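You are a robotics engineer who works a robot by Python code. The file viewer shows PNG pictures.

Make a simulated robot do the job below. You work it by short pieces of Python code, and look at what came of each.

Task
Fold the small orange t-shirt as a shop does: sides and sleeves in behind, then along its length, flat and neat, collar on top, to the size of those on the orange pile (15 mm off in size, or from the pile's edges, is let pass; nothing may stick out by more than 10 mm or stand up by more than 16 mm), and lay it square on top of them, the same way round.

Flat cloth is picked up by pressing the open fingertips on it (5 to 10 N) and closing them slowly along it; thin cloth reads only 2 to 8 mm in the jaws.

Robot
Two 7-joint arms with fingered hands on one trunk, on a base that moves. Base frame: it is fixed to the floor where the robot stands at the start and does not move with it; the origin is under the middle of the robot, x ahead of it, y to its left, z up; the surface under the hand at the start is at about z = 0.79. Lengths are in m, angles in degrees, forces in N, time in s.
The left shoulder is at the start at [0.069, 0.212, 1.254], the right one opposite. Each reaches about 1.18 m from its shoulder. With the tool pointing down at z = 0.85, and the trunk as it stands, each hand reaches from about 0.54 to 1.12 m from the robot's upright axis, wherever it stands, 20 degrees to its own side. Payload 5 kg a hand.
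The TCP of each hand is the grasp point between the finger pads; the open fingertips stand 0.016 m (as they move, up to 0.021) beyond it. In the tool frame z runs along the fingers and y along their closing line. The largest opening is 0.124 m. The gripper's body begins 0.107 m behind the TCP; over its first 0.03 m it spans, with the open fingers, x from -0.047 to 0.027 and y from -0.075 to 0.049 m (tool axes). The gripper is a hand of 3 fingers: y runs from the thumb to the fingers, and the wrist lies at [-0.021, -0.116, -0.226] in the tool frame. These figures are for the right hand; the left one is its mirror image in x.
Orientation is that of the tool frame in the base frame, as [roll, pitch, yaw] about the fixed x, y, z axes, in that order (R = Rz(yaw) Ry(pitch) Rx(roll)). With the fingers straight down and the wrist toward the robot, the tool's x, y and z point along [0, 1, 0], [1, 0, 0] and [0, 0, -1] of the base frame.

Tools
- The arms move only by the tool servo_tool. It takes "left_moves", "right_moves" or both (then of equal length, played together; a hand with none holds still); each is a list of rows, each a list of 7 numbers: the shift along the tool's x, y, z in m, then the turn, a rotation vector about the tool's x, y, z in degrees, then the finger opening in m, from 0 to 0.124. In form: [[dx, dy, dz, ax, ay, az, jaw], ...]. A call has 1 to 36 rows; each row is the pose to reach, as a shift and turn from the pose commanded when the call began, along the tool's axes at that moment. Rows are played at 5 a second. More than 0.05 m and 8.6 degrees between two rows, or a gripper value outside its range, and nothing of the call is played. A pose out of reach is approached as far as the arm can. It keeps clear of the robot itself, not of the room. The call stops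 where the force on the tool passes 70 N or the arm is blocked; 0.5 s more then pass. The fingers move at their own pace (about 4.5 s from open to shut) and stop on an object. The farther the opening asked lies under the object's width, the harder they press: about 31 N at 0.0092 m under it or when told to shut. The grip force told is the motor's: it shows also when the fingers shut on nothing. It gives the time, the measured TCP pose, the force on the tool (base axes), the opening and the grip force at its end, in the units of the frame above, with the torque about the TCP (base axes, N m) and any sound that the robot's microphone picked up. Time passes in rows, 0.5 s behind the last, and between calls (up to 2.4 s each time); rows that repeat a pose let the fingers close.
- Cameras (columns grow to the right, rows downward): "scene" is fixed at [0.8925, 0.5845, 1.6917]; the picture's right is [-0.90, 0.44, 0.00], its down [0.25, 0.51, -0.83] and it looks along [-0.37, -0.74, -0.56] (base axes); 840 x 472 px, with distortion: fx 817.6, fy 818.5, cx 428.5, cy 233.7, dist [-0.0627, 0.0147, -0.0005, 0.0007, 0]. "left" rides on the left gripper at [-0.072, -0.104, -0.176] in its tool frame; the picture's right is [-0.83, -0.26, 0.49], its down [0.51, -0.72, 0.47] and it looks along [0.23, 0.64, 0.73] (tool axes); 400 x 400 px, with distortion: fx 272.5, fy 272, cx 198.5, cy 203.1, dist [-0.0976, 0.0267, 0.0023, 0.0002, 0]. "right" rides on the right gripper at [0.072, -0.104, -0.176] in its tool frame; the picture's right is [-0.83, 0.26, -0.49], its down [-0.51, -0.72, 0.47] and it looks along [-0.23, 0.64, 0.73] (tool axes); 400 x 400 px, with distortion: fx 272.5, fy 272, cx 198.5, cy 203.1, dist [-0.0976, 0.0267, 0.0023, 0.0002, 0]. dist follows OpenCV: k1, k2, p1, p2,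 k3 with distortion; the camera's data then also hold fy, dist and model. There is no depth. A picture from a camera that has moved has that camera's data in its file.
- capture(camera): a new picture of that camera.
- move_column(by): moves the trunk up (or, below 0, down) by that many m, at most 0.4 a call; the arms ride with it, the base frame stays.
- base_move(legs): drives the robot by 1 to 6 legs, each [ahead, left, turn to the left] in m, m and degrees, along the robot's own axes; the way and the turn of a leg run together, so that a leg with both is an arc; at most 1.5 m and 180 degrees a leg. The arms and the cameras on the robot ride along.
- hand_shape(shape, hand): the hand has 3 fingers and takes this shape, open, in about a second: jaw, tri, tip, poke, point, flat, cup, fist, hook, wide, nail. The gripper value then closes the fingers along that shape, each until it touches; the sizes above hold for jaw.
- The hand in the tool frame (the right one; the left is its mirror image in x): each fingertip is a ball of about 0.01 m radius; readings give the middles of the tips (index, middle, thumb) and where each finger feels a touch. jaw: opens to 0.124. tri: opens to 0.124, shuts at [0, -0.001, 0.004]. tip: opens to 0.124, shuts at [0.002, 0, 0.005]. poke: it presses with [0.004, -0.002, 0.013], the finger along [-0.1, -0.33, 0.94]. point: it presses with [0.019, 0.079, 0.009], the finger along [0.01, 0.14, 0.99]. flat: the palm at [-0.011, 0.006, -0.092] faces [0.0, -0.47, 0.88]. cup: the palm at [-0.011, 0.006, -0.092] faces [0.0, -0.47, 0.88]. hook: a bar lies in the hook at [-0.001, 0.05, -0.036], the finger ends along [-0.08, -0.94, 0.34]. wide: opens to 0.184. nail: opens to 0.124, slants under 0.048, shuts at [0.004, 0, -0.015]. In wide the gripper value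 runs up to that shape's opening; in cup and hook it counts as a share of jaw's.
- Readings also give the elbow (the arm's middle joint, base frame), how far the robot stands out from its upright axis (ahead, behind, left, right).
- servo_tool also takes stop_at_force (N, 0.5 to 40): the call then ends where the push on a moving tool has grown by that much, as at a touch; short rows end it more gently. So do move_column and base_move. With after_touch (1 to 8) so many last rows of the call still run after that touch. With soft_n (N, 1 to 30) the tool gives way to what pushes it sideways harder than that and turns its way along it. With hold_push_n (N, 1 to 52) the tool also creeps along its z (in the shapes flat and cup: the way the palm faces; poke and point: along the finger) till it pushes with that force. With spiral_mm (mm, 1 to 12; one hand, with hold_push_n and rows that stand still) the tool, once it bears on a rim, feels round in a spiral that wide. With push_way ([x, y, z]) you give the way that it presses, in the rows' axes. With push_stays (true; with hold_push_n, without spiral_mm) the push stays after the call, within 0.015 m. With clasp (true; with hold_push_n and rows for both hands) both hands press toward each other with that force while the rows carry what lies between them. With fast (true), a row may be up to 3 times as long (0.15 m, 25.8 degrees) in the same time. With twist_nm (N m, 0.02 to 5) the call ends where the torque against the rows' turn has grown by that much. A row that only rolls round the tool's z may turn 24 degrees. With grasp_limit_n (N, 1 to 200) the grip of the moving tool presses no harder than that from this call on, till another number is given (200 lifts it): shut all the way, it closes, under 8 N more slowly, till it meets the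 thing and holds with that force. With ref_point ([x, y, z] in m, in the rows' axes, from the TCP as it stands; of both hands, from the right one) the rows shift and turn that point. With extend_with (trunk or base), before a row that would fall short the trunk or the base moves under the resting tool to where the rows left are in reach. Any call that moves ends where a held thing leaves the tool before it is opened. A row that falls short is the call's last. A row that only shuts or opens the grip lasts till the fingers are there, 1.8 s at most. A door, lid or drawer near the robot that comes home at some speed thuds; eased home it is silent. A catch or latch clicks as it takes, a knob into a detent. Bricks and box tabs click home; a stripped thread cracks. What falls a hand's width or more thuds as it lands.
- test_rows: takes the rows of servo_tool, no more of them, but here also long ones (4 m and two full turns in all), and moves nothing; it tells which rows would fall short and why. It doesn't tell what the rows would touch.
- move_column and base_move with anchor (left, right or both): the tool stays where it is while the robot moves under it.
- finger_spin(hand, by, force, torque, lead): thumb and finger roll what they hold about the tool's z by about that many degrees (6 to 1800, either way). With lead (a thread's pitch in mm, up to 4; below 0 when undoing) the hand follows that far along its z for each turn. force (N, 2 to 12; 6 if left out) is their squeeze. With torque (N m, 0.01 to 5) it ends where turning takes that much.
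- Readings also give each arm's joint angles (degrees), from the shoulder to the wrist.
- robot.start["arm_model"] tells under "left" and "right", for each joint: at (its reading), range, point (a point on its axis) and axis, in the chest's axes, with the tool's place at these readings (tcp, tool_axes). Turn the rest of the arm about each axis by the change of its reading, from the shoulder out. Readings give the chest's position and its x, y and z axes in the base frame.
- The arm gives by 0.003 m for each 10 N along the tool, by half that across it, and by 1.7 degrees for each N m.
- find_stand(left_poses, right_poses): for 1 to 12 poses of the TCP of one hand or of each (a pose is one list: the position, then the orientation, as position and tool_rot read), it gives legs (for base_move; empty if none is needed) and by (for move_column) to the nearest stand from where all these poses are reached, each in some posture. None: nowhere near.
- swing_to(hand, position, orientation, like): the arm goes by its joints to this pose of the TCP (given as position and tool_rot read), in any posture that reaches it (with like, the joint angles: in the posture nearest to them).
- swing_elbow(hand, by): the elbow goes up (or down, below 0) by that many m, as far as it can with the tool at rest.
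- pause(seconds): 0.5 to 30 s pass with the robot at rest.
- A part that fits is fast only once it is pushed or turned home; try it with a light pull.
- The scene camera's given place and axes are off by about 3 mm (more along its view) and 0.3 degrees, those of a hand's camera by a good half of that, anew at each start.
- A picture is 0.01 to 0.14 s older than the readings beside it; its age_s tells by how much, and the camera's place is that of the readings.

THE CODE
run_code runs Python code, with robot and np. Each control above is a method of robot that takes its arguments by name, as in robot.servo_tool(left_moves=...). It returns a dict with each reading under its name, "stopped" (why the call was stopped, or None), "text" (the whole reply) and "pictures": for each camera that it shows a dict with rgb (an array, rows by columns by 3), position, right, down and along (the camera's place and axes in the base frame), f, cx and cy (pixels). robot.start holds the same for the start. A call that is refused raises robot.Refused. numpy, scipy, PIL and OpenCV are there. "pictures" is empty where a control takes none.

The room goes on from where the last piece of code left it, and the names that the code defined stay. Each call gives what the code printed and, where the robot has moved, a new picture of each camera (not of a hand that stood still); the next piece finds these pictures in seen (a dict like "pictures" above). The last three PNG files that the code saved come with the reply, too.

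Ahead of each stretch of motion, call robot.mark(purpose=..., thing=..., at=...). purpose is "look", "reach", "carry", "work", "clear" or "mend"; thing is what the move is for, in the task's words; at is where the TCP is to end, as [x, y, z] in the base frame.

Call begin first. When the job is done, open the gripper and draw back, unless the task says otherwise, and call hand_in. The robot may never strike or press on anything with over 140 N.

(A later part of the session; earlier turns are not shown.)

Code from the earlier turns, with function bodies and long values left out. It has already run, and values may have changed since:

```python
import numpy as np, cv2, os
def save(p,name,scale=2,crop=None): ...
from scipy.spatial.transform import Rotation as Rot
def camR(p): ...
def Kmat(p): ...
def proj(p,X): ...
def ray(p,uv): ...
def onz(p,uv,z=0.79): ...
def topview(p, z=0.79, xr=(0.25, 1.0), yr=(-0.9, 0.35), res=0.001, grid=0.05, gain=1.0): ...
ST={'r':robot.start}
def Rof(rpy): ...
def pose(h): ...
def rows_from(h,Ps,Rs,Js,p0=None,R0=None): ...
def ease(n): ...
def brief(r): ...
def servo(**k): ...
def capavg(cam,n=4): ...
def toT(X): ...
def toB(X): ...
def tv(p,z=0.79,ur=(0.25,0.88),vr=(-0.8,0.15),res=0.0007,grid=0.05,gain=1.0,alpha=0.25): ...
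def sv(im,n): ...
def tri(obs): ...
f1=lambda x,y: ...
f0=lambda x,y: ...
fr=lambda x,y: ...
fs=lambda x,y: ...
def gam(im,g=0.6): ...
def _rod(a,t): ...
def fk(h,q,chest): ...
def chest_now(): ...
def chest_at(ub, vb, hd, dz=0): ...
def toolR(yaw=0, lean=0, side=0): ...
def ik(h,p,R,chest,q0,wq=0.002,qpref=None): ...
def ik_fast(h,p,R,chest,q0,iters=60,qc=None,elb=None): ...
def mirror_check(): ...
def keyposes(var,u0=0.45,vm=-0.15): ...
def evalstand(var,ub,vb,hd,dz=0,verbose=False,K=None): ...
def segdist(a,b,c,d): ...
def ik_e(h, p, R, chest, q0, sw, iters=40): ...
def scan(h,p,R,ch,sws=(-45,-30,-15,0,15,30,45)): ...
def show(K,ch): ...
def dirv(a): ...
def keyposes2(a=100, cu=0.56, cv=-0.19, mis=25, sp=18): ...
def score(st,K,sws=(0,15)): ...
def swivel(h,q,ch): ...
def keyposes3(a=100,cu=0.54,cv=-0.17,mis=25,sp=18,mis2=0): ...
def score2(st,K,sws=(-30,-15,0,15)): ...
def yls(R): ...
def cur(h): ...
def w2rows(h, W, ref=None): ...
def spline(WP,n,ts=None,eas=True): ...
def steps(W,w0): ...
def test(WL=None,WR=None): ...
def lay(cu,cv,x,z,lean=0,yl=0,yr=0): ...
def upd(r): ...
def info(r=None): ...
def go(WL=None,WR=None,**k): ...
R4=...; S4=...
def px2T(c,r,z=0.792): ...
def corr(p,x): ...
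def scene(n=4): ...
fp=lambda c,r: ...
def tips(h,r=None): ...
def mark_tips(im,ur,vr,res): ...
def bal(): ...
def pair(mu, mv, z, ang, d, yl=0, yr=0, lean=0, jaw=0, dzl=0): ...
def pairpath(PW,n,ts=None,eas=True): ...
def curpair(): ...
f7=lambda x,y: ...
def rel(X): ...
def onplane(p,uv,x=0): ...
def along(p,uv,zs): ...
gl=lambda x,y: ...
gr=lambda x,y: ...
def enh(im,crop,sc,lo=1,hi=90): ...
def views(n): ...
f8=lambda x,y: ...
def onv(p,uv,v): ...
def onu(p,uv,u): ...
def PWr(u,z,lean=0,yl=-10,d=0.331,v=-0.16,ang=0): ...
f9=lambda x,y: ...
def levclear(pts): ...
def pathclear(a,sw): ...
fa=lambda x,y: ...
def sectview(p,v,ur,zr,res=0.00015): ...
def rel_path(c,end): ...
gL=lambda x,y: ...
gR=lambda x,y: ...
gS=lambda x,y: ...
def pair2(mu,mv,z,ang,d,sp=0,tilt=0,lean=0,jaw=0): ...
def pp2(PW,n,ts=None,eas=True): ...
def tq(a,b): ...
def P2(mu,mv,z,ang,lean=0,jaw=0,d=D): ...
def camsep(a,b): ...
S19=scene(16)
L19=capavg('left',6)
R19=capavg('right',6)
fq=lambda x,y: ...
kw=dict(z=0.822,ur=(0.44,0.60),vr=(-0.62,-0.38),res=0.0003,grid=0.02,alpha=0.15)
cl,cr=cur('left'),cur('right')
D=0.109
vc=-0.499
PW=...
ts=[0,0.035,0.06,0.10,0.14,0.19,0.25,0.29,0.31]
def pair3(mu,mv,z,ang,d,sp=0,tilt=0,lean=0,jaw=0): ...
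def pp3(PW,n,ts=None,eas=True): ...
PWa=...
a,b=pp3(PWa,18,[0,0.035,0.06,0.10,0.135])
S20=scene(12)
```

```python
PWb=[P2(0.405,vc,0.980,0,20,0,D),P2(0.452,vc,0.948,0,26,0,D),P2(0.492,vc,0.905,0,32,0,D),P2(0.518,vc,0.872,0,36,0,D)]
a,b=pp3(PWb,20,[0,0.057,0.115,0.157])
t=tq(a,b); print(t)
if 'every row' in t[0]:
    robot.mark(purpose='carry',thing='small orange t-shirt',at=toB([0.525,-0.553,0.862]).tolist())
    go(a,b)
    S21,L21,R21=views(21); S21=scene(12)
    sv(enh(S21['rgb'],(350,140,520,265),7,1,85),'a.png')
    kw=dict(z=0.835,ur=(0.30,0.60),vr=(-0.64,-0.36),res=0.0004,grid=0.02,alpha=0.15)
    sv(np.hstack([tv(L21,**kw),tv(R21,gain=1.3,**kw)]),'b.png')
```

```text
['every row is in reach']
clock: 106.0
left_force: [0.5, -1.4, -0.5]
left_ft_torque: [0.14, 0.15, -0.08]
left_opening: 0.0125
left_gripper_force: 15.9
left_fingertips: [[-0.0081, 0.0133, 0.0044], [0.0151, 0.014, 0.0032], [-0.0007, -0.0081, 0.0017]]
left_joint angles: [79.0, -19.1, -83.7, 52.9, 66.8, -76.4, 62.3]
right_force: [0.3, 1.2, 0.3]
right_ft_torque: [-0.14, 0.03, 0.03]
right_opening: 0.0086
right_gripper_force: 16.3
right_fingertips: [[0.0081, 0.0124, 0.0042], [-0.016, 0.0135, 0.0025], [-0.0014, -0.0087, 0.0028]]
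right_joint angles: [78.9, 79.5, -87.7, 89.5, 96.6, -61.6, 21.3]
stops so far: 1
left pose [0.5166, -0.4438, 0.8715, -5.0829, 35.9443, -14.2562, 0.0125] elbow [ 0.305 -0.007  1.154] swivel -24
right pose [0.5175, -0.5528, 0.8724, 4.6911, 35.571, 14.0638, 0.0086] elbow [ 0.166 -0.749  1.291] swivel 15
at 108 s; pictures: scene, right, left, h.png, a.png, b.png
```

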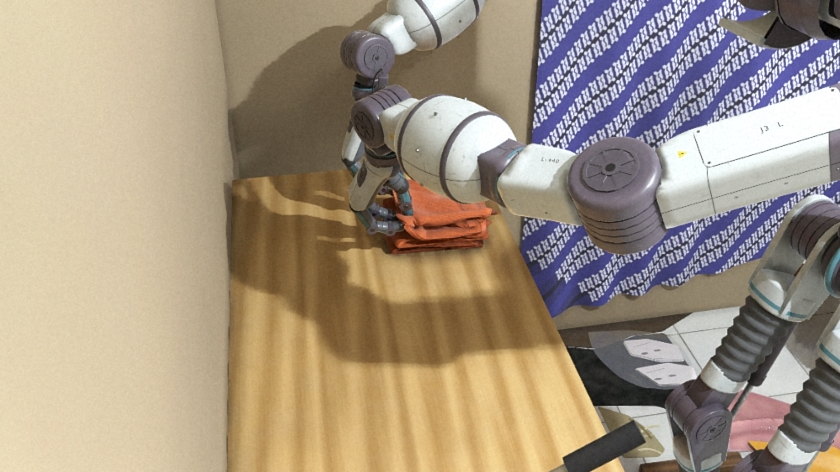

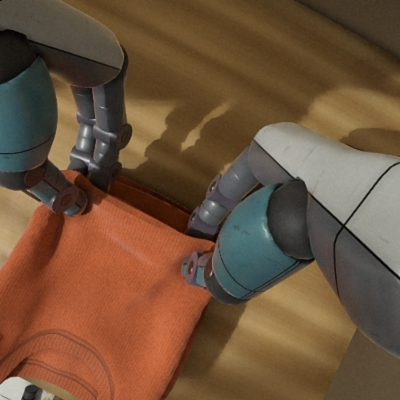

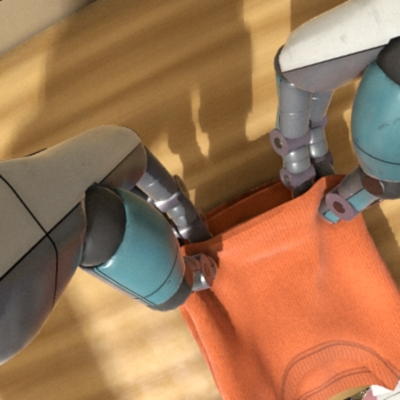

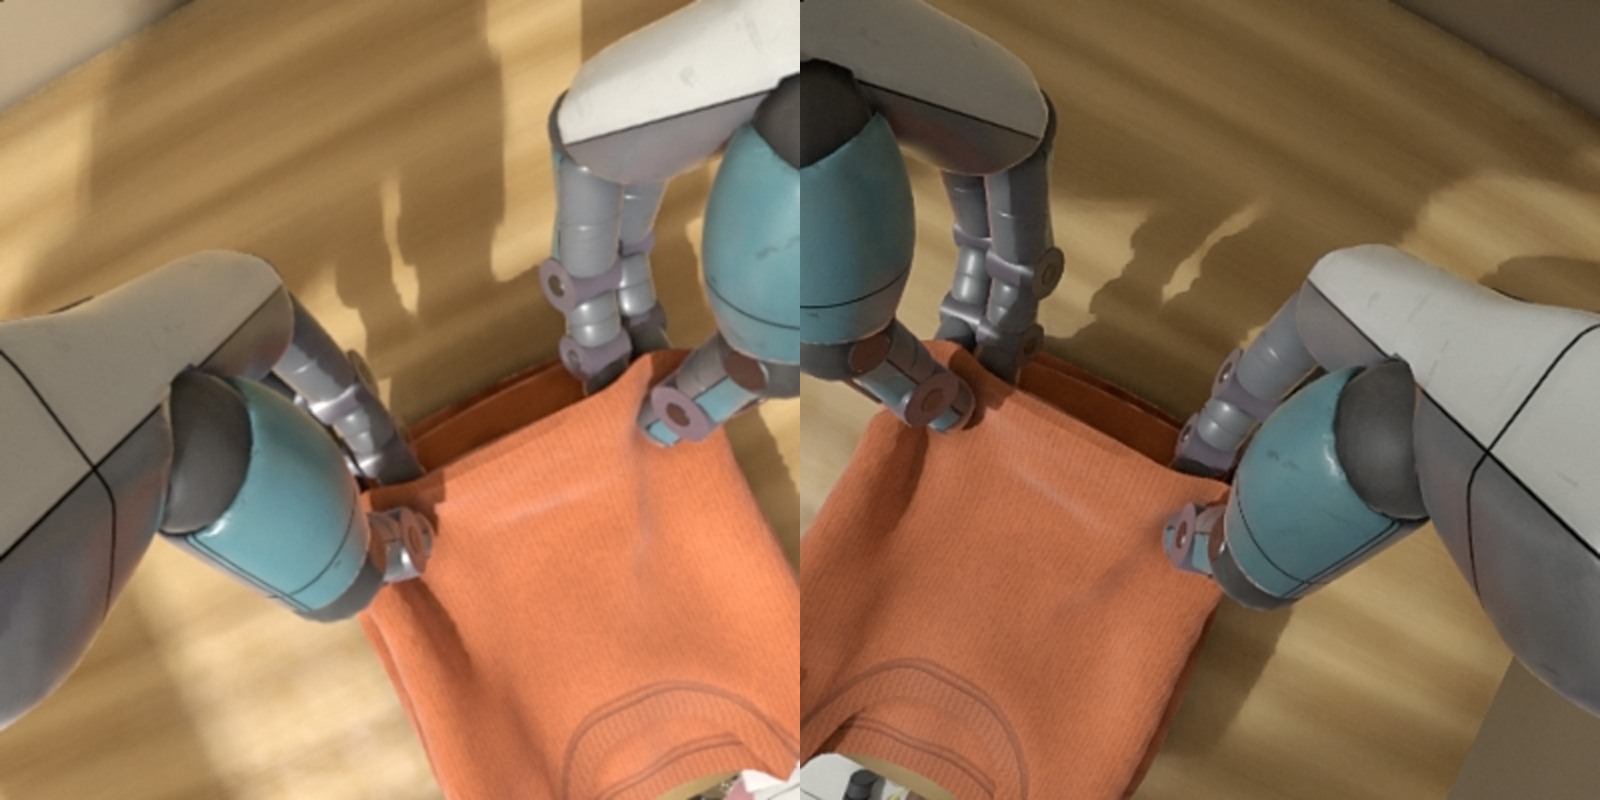

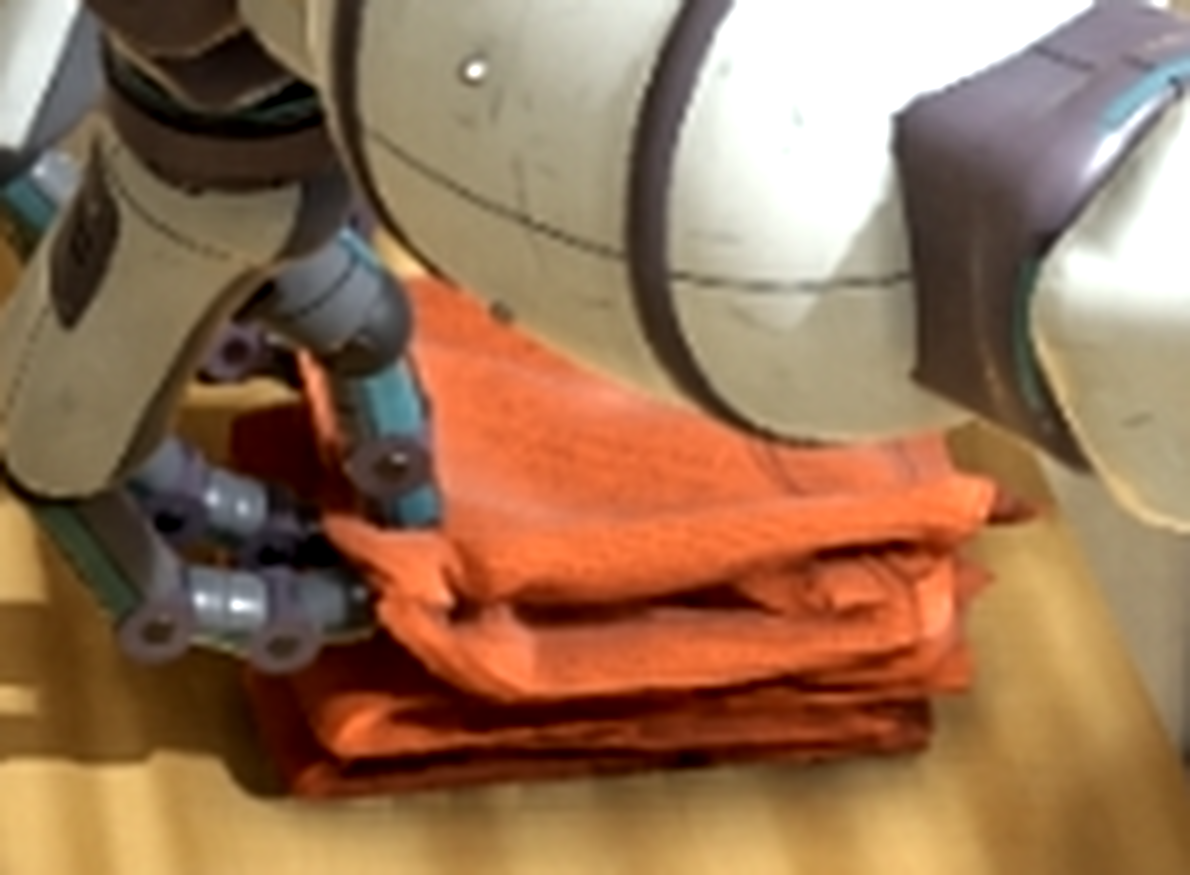

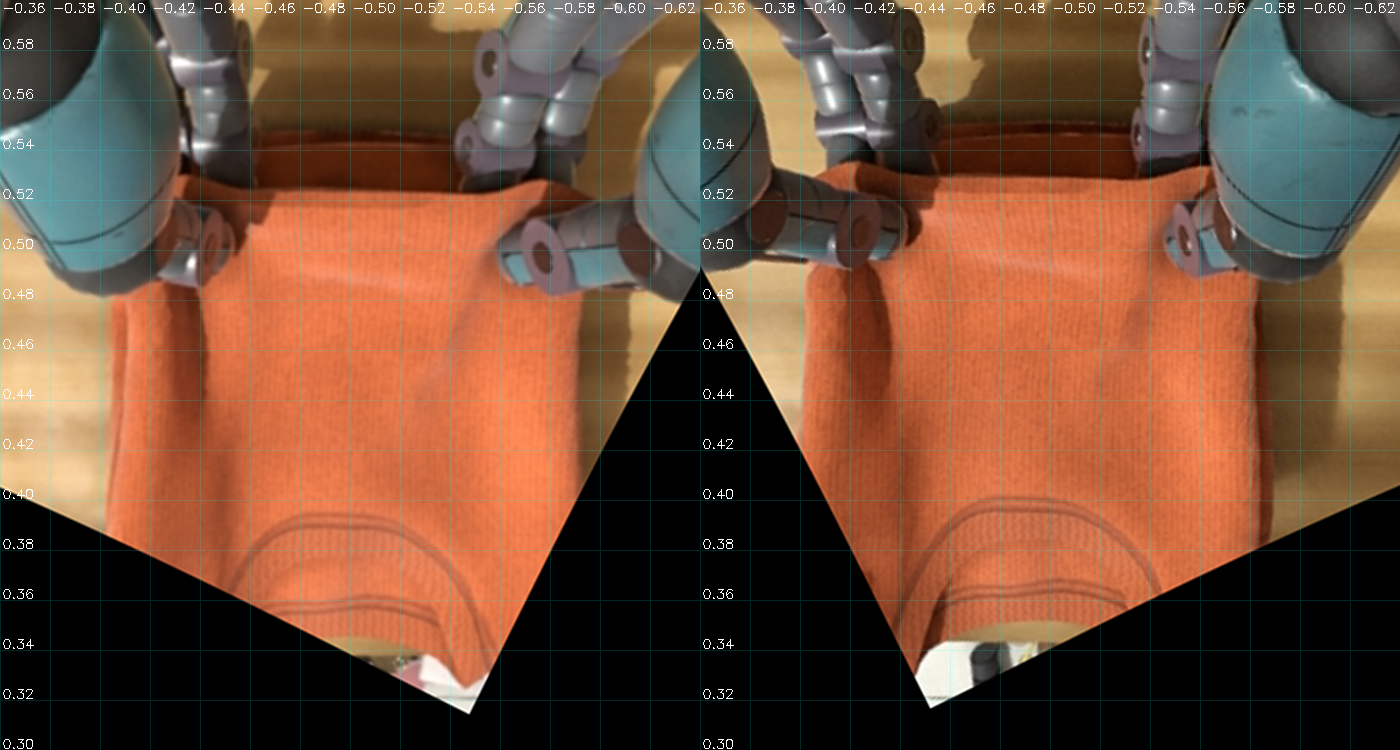

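```python
S21=scene(16); L21=capavg('left',8); R21=capavg('right',8)
sv(sectview(S21,-0.415,(0.31,0.58),(0.78,0.92),res=0.0002),'a.png')
def sweep(pa,pb,ur,vr,zs,res=0.001,win=15):
    sc=[]
    for z in zs:
        A=tv(pa,z=z,ur=ur,vr=vr,res=res,grid=0)[...,0].astype(np.float32); B=tv(pb,z=z,ur=ur,vr=vr,res=res,grid=0)[...,0].astype(np.float32)
        A=np.log(A+5); B=np.log(B+5)
        A-=cv2.GaussianBlur(A,(0,0),4); B-=cv2.GaussianBlur(B,(0,0),4)
        f=lambda x:cv2.GaussianBlur(x,(0,0),win/3)
        sc.append(f(A*B)/np.sqrt(f(A*A)*f(B*B)+1e-12))
    sc=np.array(sc); return np.array(zs)[sc.argmax(0)],sc.max(0)
f21=lambda x,y:(350+(x+.5)/7-.5,140+(y+.5)/7-.5)
for nm,obs in [('collar bottom',[(L21,(336,341)),(R21,(57,329))]),]:
    X,e=tri(obs); print(nm,toT(X).round(4),np.round(e,1))
save(gam(L21['rgb'],1.2),'b.png',5,(160,160,400,400)); save(gam(R21['rgb'],0.9),'c.png',5,(0,160,240,400))
```

```text
collar bottom [ 0.4671 -0.4967  0.9605] [4.3 4.3]
at 108 s; pictures: a.png, b.png, c.png
```

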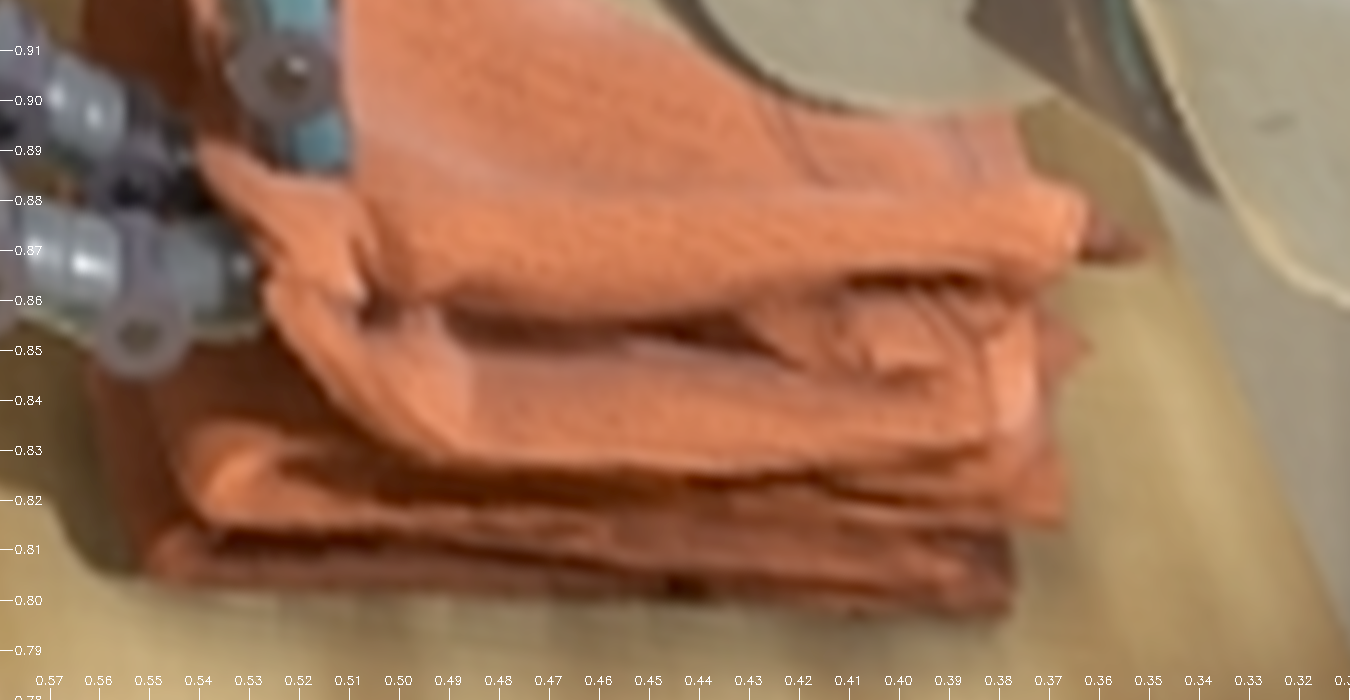

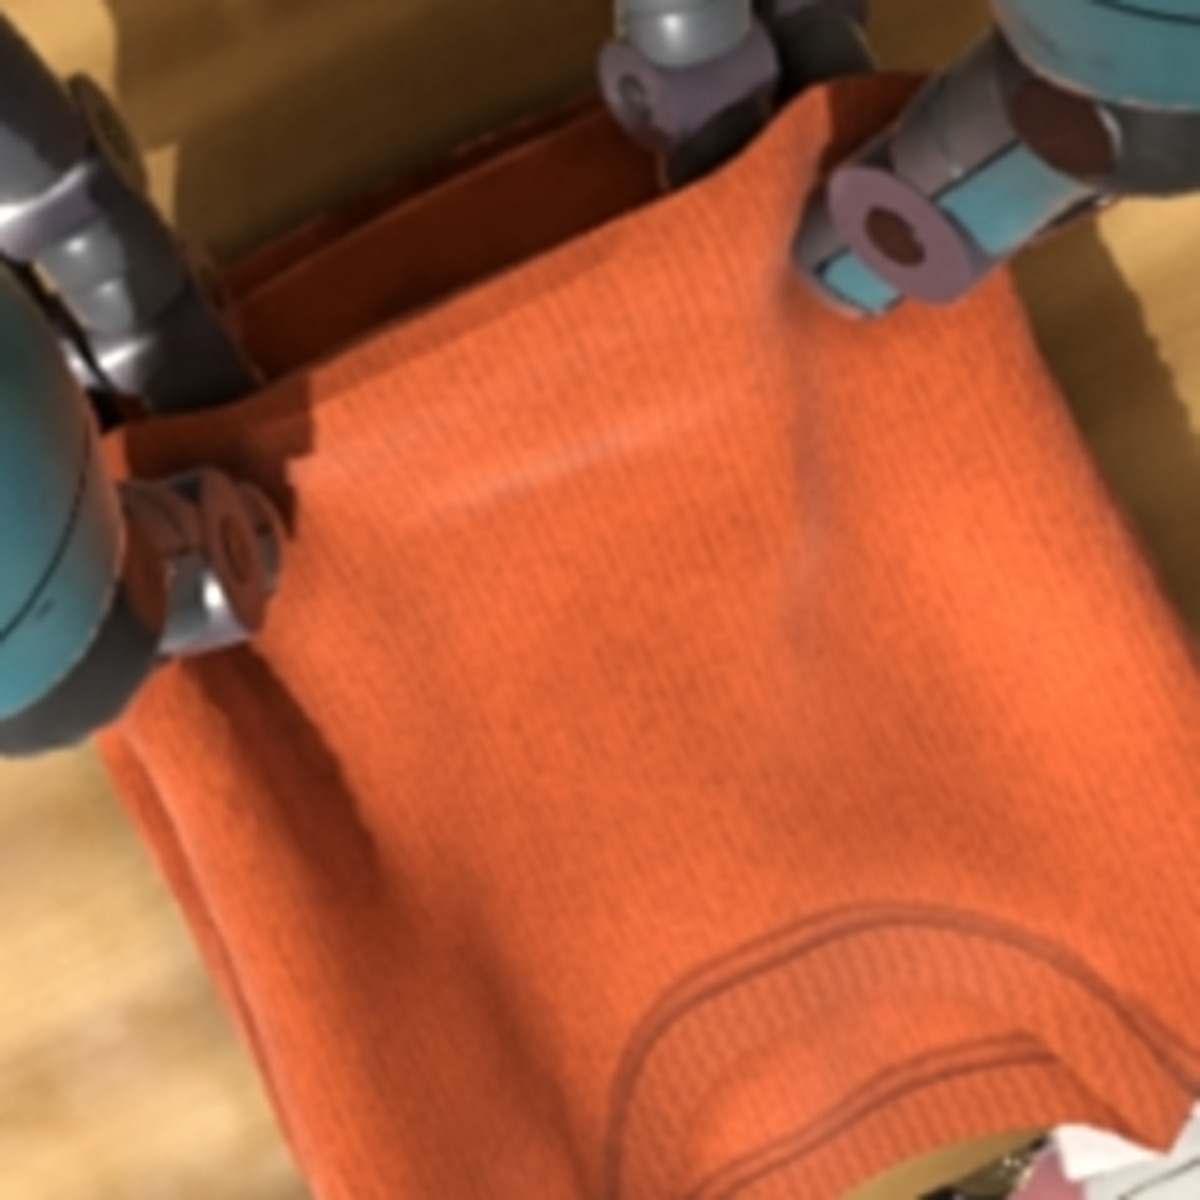

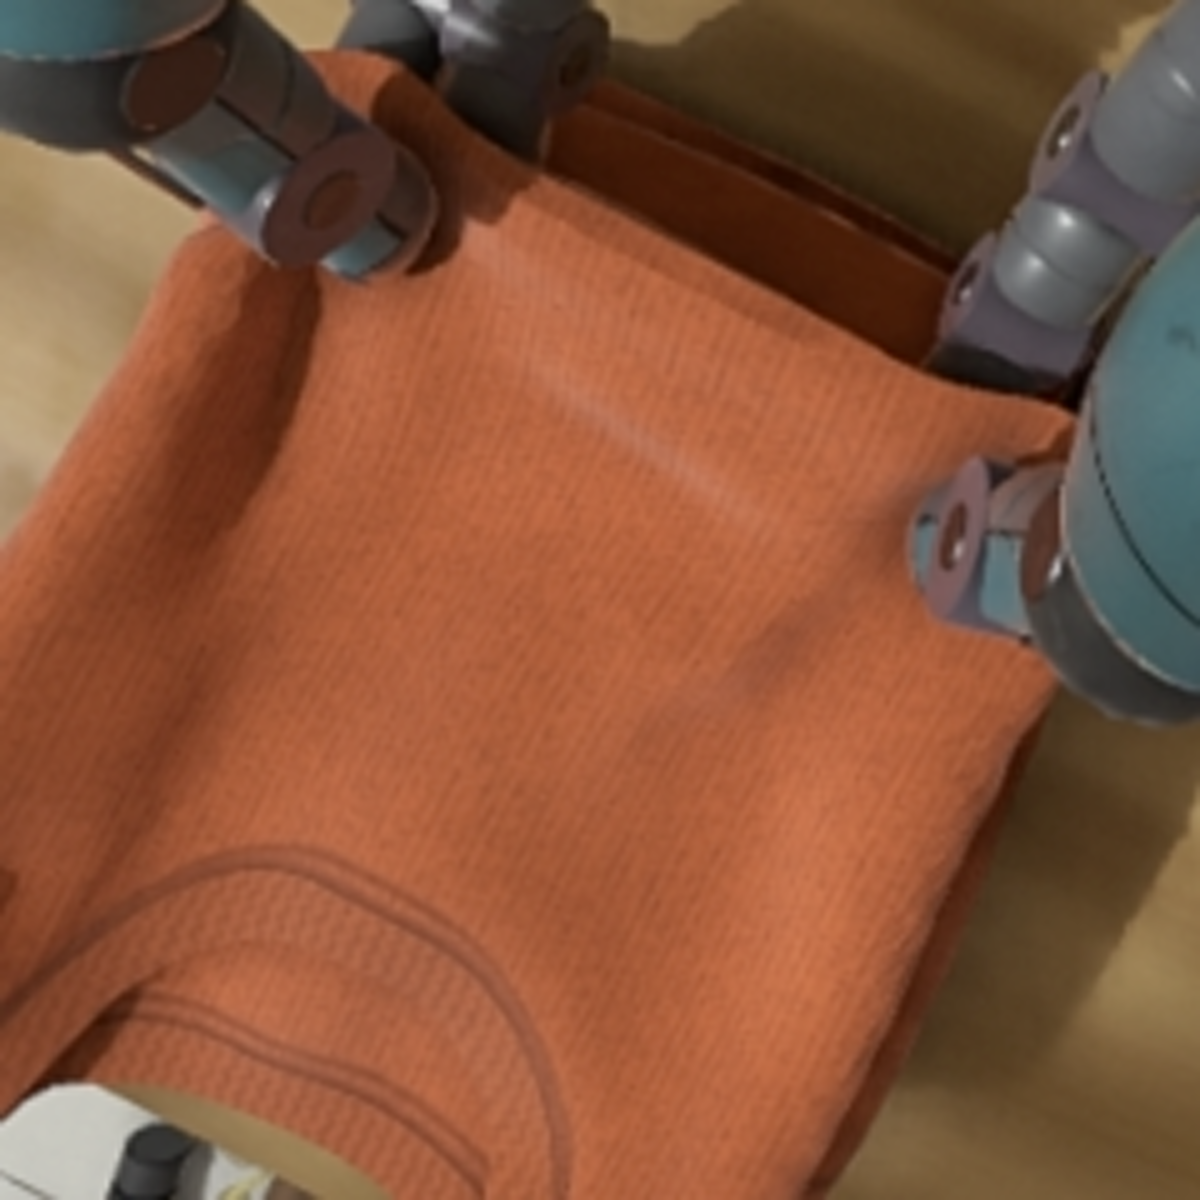

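```python
def ncc_img(A,B,m):
    A=np.log(A.astype(np.float32)+5); B=np.log(B.astype(np.float32)+5)
    A-=cv2.GaussianBlur(A,(0,0),5); B-=cv2.GaussianBlur(B,(0,0),5)
    return (A*B)[m].sum()/np.sqrt((A*A)[m].sum()*(B*B)[m].sum())
def shifted(p,d):
    q=dict(p); q['position']=np.array(p['position'])+toB(d); return q
kw=dict(z=0.79,ur=(0.575,0.68),vr=(-0.535,-0.465),res=0.0005,grid=0)
A=tv(L21,**kw); m=np.zeros(A.shape[:2],bool); m[12:-12,12:-12]=True
best=max(((ncc_img(A[...,0],tv(shifted(R21,[du,dv,0]),**kw)[...,0],m),du,dv) for du in np.arange(-0.012,0.0121,0.0005) for dv in np.arange(-0.014,0.0141,0.0005)))
print(best)
R21c=shifted(R21,[best[1],best[2],0])
ur,vr=(0.33,0.56),(-0.60,-0.39)
H,Cc=sweep(L21,R21c,ur,vr,np.arange(0.81,0.895,0.001),res=0.0005,win=24)
def hshow(H,Cc,base,lo=0.82,hi=0.88,th=0.35,sc=2,ur=ur,vr=vr,res=0.0005):
    im=cv2.applyColorMap(np.clip((H-lo)/(hi-lo)*255,0,255).astype(np.uint8),cv2.COLORMAP_JET)[...,::-1].copy()
    im[Cc<th]=60
    im=cv2.resize(im,None,fx=sc,fy=sc,interpolation=cv2.INTER_NEAREST)
    for r_ in range(20,H.shape[0],30):
        for c_ in range(20,H.shape[1],30):
            if Cc[r_,c_]>th: cv2.putText(im,'%d'%round((H[r_,c_]-0.79)*1000),(c_*sc-8,r_*sc+4),0,0.45,(0,0,0),1)
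    return np.hstack([im,cv2.resize(base,None,fx=sc,fy=sc)])
sv(hshow(H,Cc,tv(L21,z=0.85,ur=ur,vr=vr,res=0.0005,grid=0.02)),'a.png')
```

```text
(np.float32(0.8561729), np.float64(-0.003999999999999993), np.float64(-0.0019999999999999896))
at 108 s; pictures: a.png
```

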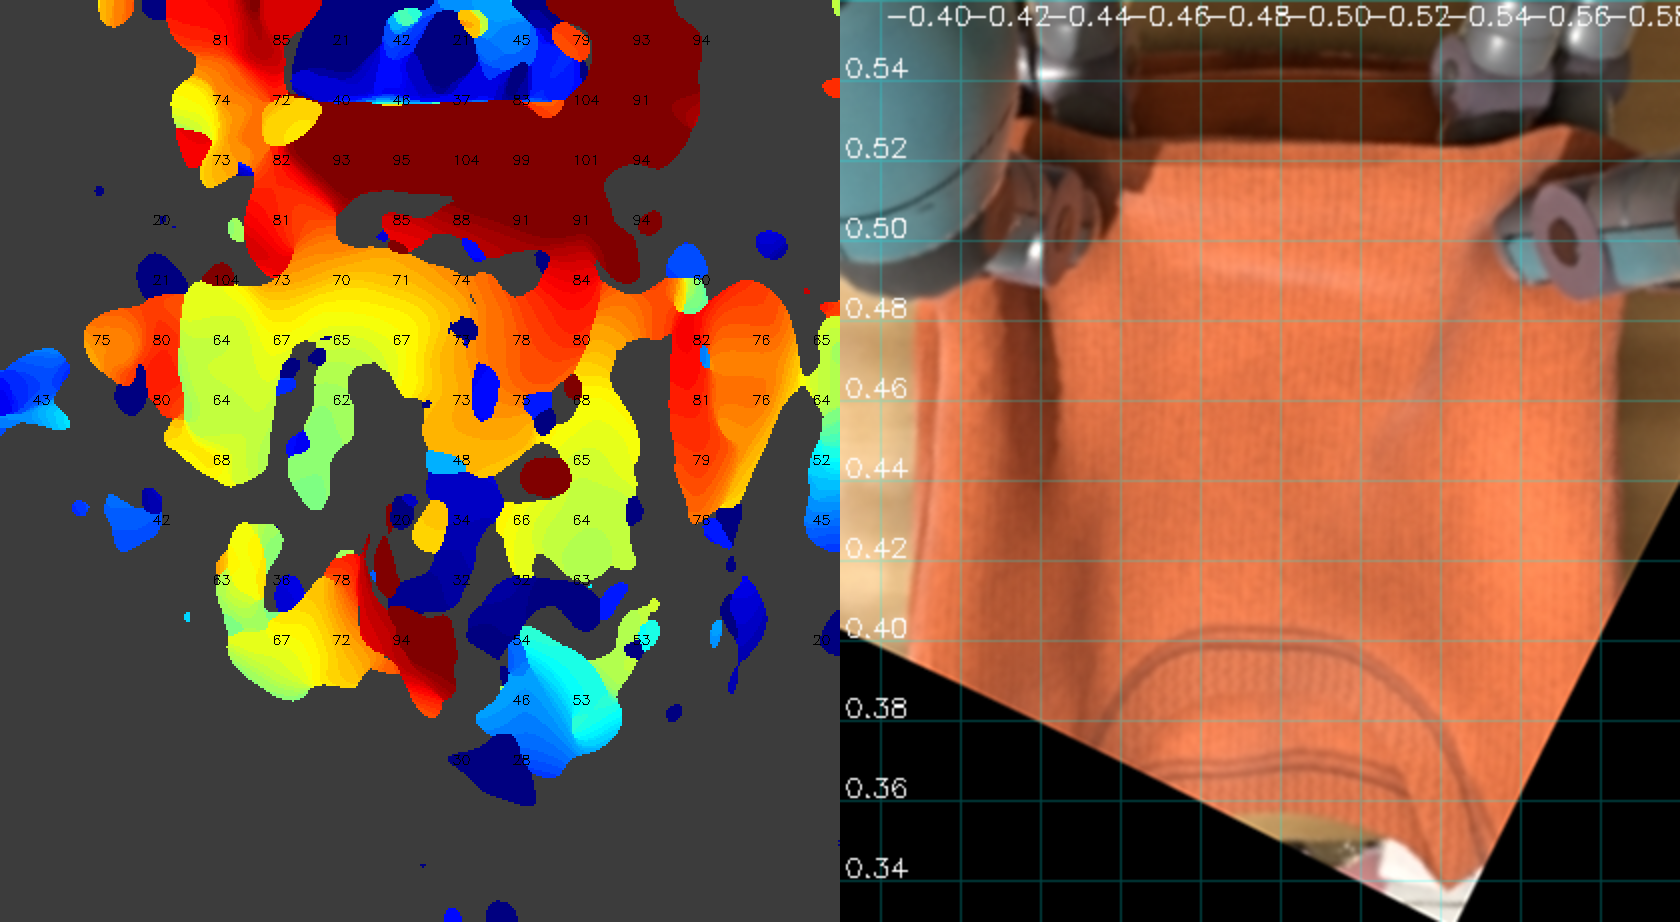

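```python
PWc=[P2(0.517,-0.4985,0.872,0,36,0,D),P2(0.526,-0.4995,0.864,0,37,0,D)]
a0,b0=pp3(PWc,4)
a1,b1=pp3([P2(0.526,-0.4995,0.864,0,37,0.022,D),P2(0.531,-0.4995,0.866,0,36,0.04,D)],4,eas=False)
a1[:,6]=b1[:,6]=[0.022,0.03,0.036,0.04]
a2,b2=pp3([P2(0.531,-0.4995,0.866,0,36,0.04,D),P2(0.558,-0.4995,0.879,0,30,0.04,D),P2(0.572,-0.4985,0.915,0,22,0.04,D+0.01),P2(0.56,-0.495,0.965,0,14,0.04,D+0.03)],12,[0,0.03,0.07,0.12])
a=np.vstack([a0,a1,a2]); b=np.vstack([b0,b1,b2])
t=tq(a,b); print(t,camsep(a,b))
if 'every row' in t[0]:
    robot.mark(purpose='clear',thing='small orange t-shirt',at=toB(b[-1][:3]).tolist())
    go(a,b)
    S22,L22,R22=views(22); S22=scene(16); L22=capavg('left',8); R22=capavg('right',8)
    sv(sectview(S22,-0.415,(0.31,0.58),(0.78,0.92),res=0.0002),'a.png')
    kw=dict(z=0.85,ur=(0.30,0.60),vr=(-0.64,-0.36),res=0.0004,grid=0.02,alpha=0.15)
    sv(np.hstack([tv(L22,**kw),tv(R22,gain=1.3,**kw)]),'b.png')
```

```text
['every row is in reach'] 0.04646728669234732
clock: 112.0
left_force: [0.4, -0.7, -0.4]
left_ft_torque: [0.09, 0.05, 0.0]
left_opening: 0.0367
left_gripper_force: 0.0
left_fingertips: [[-0.0073, 0.0299, 0.0051], [0.0153, 0.0297, 0.0048], [0.0001, -0.0313, 0.0042]]
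left_joint angles: [87.6, -12.3, -87.0, 71.6, 53.6, -73.5, 75.3]
right_force: [0.1, 0.4, 0.2]
right_ft_torque: [-0.05, 0.01, -0.02]
right_opening: 0.0403
right_gripper_force: 0.0
right_fingertips: [[0.0072, 0.029, 0.0049], [-0.0162, 0.0298, 0.005], [0.0003, -0.0312, 0.003]]
right_joint angles: [83.3, 88.6, -84.9, 100.3, 88.3, -48.8, 24.0]
stops so far: 1
left pose [0.5607, -0.426, 0.9644, -3.9964, 14.3159, -11.5638, 0.0367] elbow [0.335 0.053 1.207] swivel -15
right pose [0.5603, -0.5646, 0.9653, 4.3516, 14.2027, 11.8678, 0.0403] elbow [ 0.105 -0.775  1.329] swivel 11
at 112 s; pictures: scene, right, left, h.png, a.png, b.png
```

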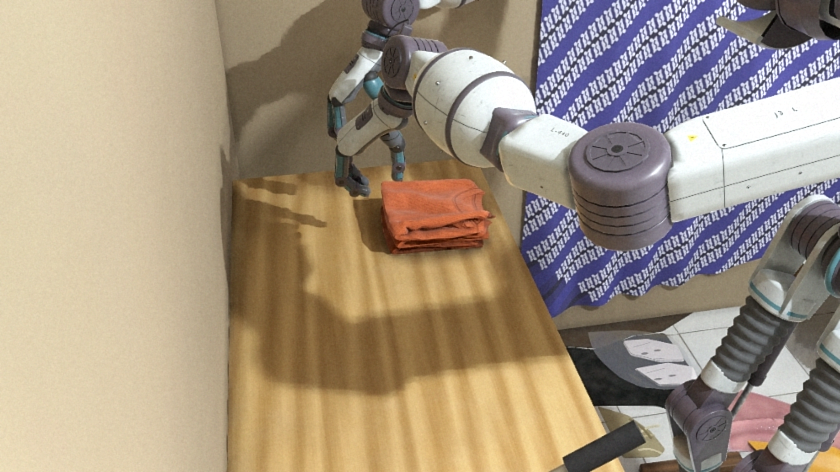

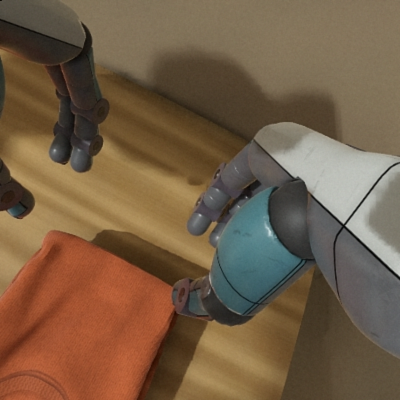

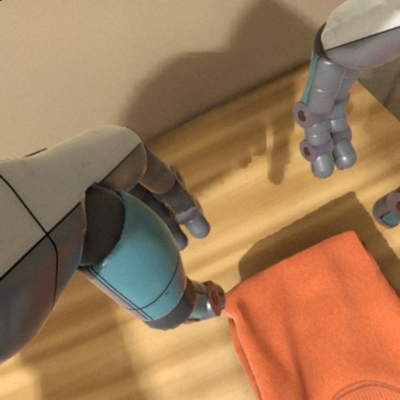

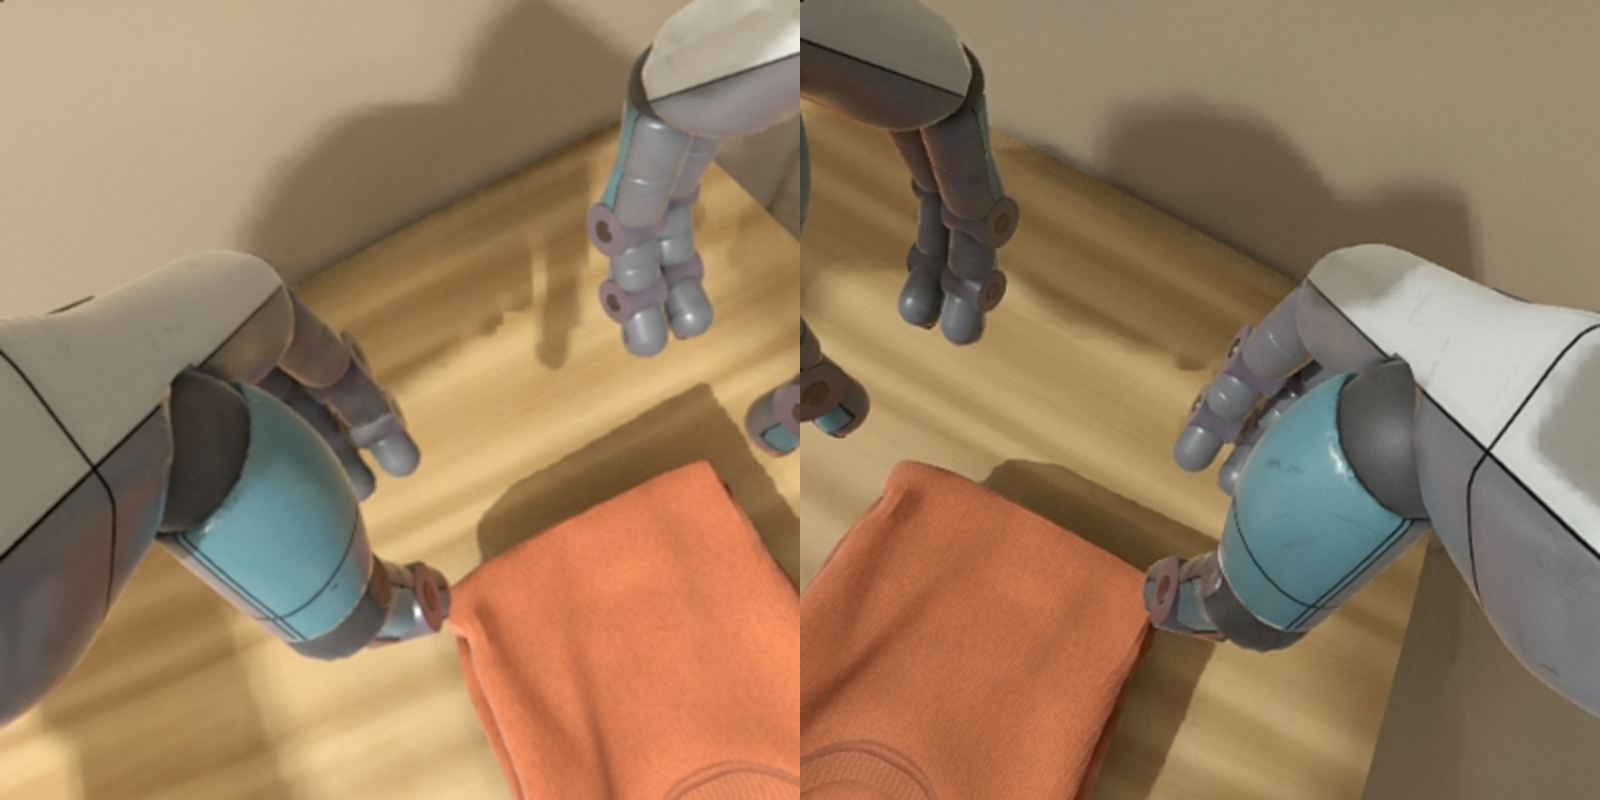

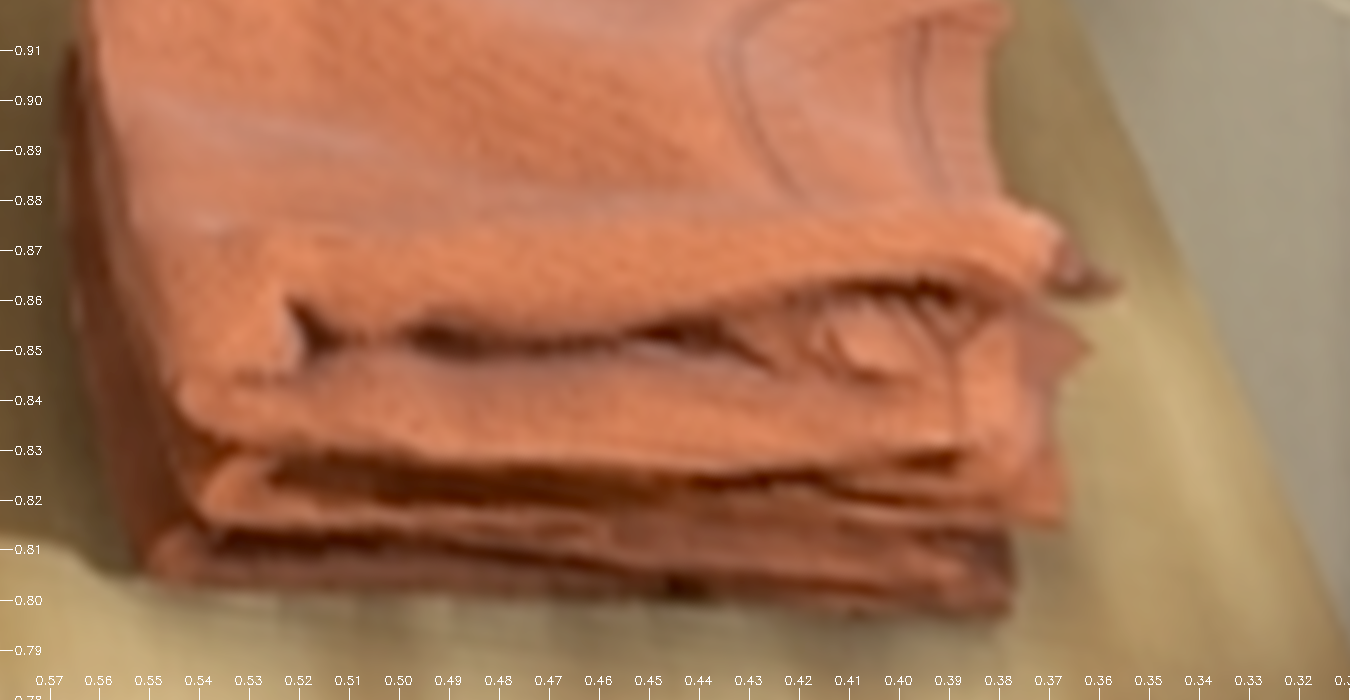

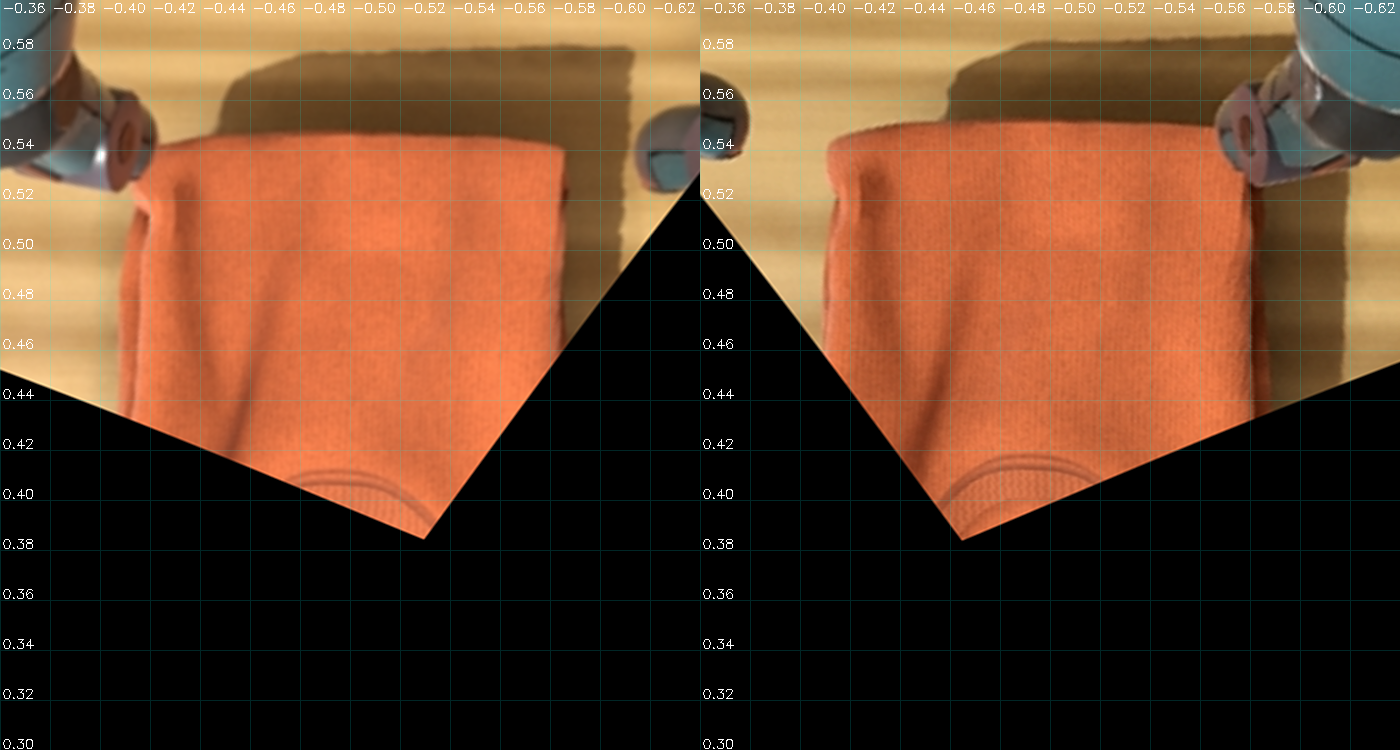

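```python
import inspect
print(cur('left'), cur('right'))
S23,L23,R23=views(6)
```

```text
[  0.56071658  -0.42600513   0.9644      -3.99636783  14.31594874
 -11.56381446   0.0367    ] [ 0.56027926 -0.5646293   0.9653      4.3515598  14.20272848 11.86778765
  0.0403    ]
at 112 s; pictures: h.png
```

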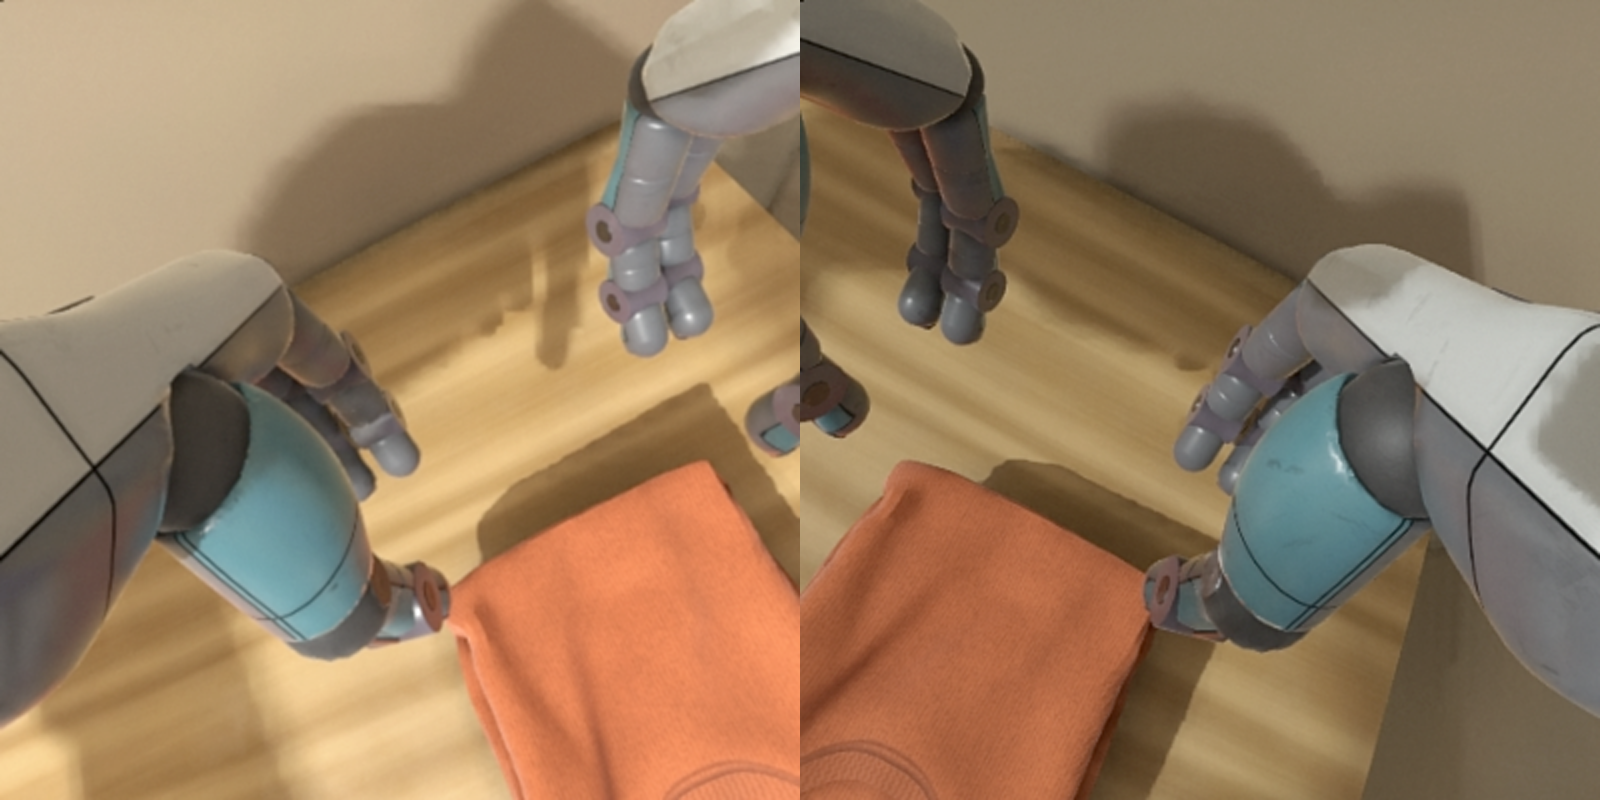

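```python
save(S23,'s.png',2)
c=proj(S23,toB([0.45,-0.5,0.83]))[0]; print(c)
x,y=int(c[0]),int(c[1])
sv(gam(cv2.resize(S23['rgb'][y-60:y+60,x-100:x+100],None,fx=7,fy=7,interpolation=cv2.INTER_LANCZOS4),0.8),'s2.png')
sv(gam(cv2.resize(S4['rgb'][y-60:y+60,x-100:x+100],None,fx=7,fy=7,interpolation=cv2.INTER_LANCZOS4),0.8),'s3.png')
print(ST['r']['text'])
```

```text
[436.17229097 211.67200268]
clock: 112.0
left_position: [0.4255, -0.5611, 0.9644]
left_tool_rot: [-165.4, 11.2, 73.3]
left_force: [0.4, -0.7, -0.4]
left_ft_torque: [0.09, 0.05, 0.0]
left_opening: 0.0367
left_gripper_force: 0.0
left_shape: jaw
left_fingertips: [[-0.0073, 0.0299, 0.0051], [0.0153, 0.0297, 0.0048], [0.0001, -0.0313, 0.0042]]
left_joint angles: [87.6, -12.3, -87.0, 71.6, 53.6, -73.5, 75.3]
left_elbow: [0.3371, -0.039, 1.2071]
right_position: [0.3878, -0.6945, 0.9653]
right_tool_rot: [-165.5, -11.5, 75.8]
right_force: [0.1, 0.4, 0.2]
right_ft_torque: [-0.05, 0.01, -0.02]
right_opening: 0.0403
right_gripper_force: 0.0
right_shape: jaw
right_fingertips: [[0.0072, 0.029, 0.0049], [-0.0162, 0.0298, 0.005], [0.0003, -0.0312, 0.003]]
right_joint angles: [83.3, 88.6, -84.9, 100.3, 88.3, -48.8, 24.0]
right_elbow: [-0.1072, -0.7749, 1.329]
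left joints allow a turn about the tool's z of: [110.0, -40.0]
right joints allow a turn about the tool's z of: [160.0, -170.0]
trunk travel left (down, up): [-0.527, 0.037]
robot x, y, heading: [-0.1399, -0.083, -3.7]
stands out: [0.69, 0.26, 0.29, 0.76]
chest position: [-0.1258, -0.0832, 1.3482]
chest axes: [[0.9638, -0.064, -0.2589], [0.0663, 0.9978, 0.0], [0.2584, -0.0172, 0.9659]]
stops so far: 1
at 112 s; pictures: s.png, s2.png, s3.png
```

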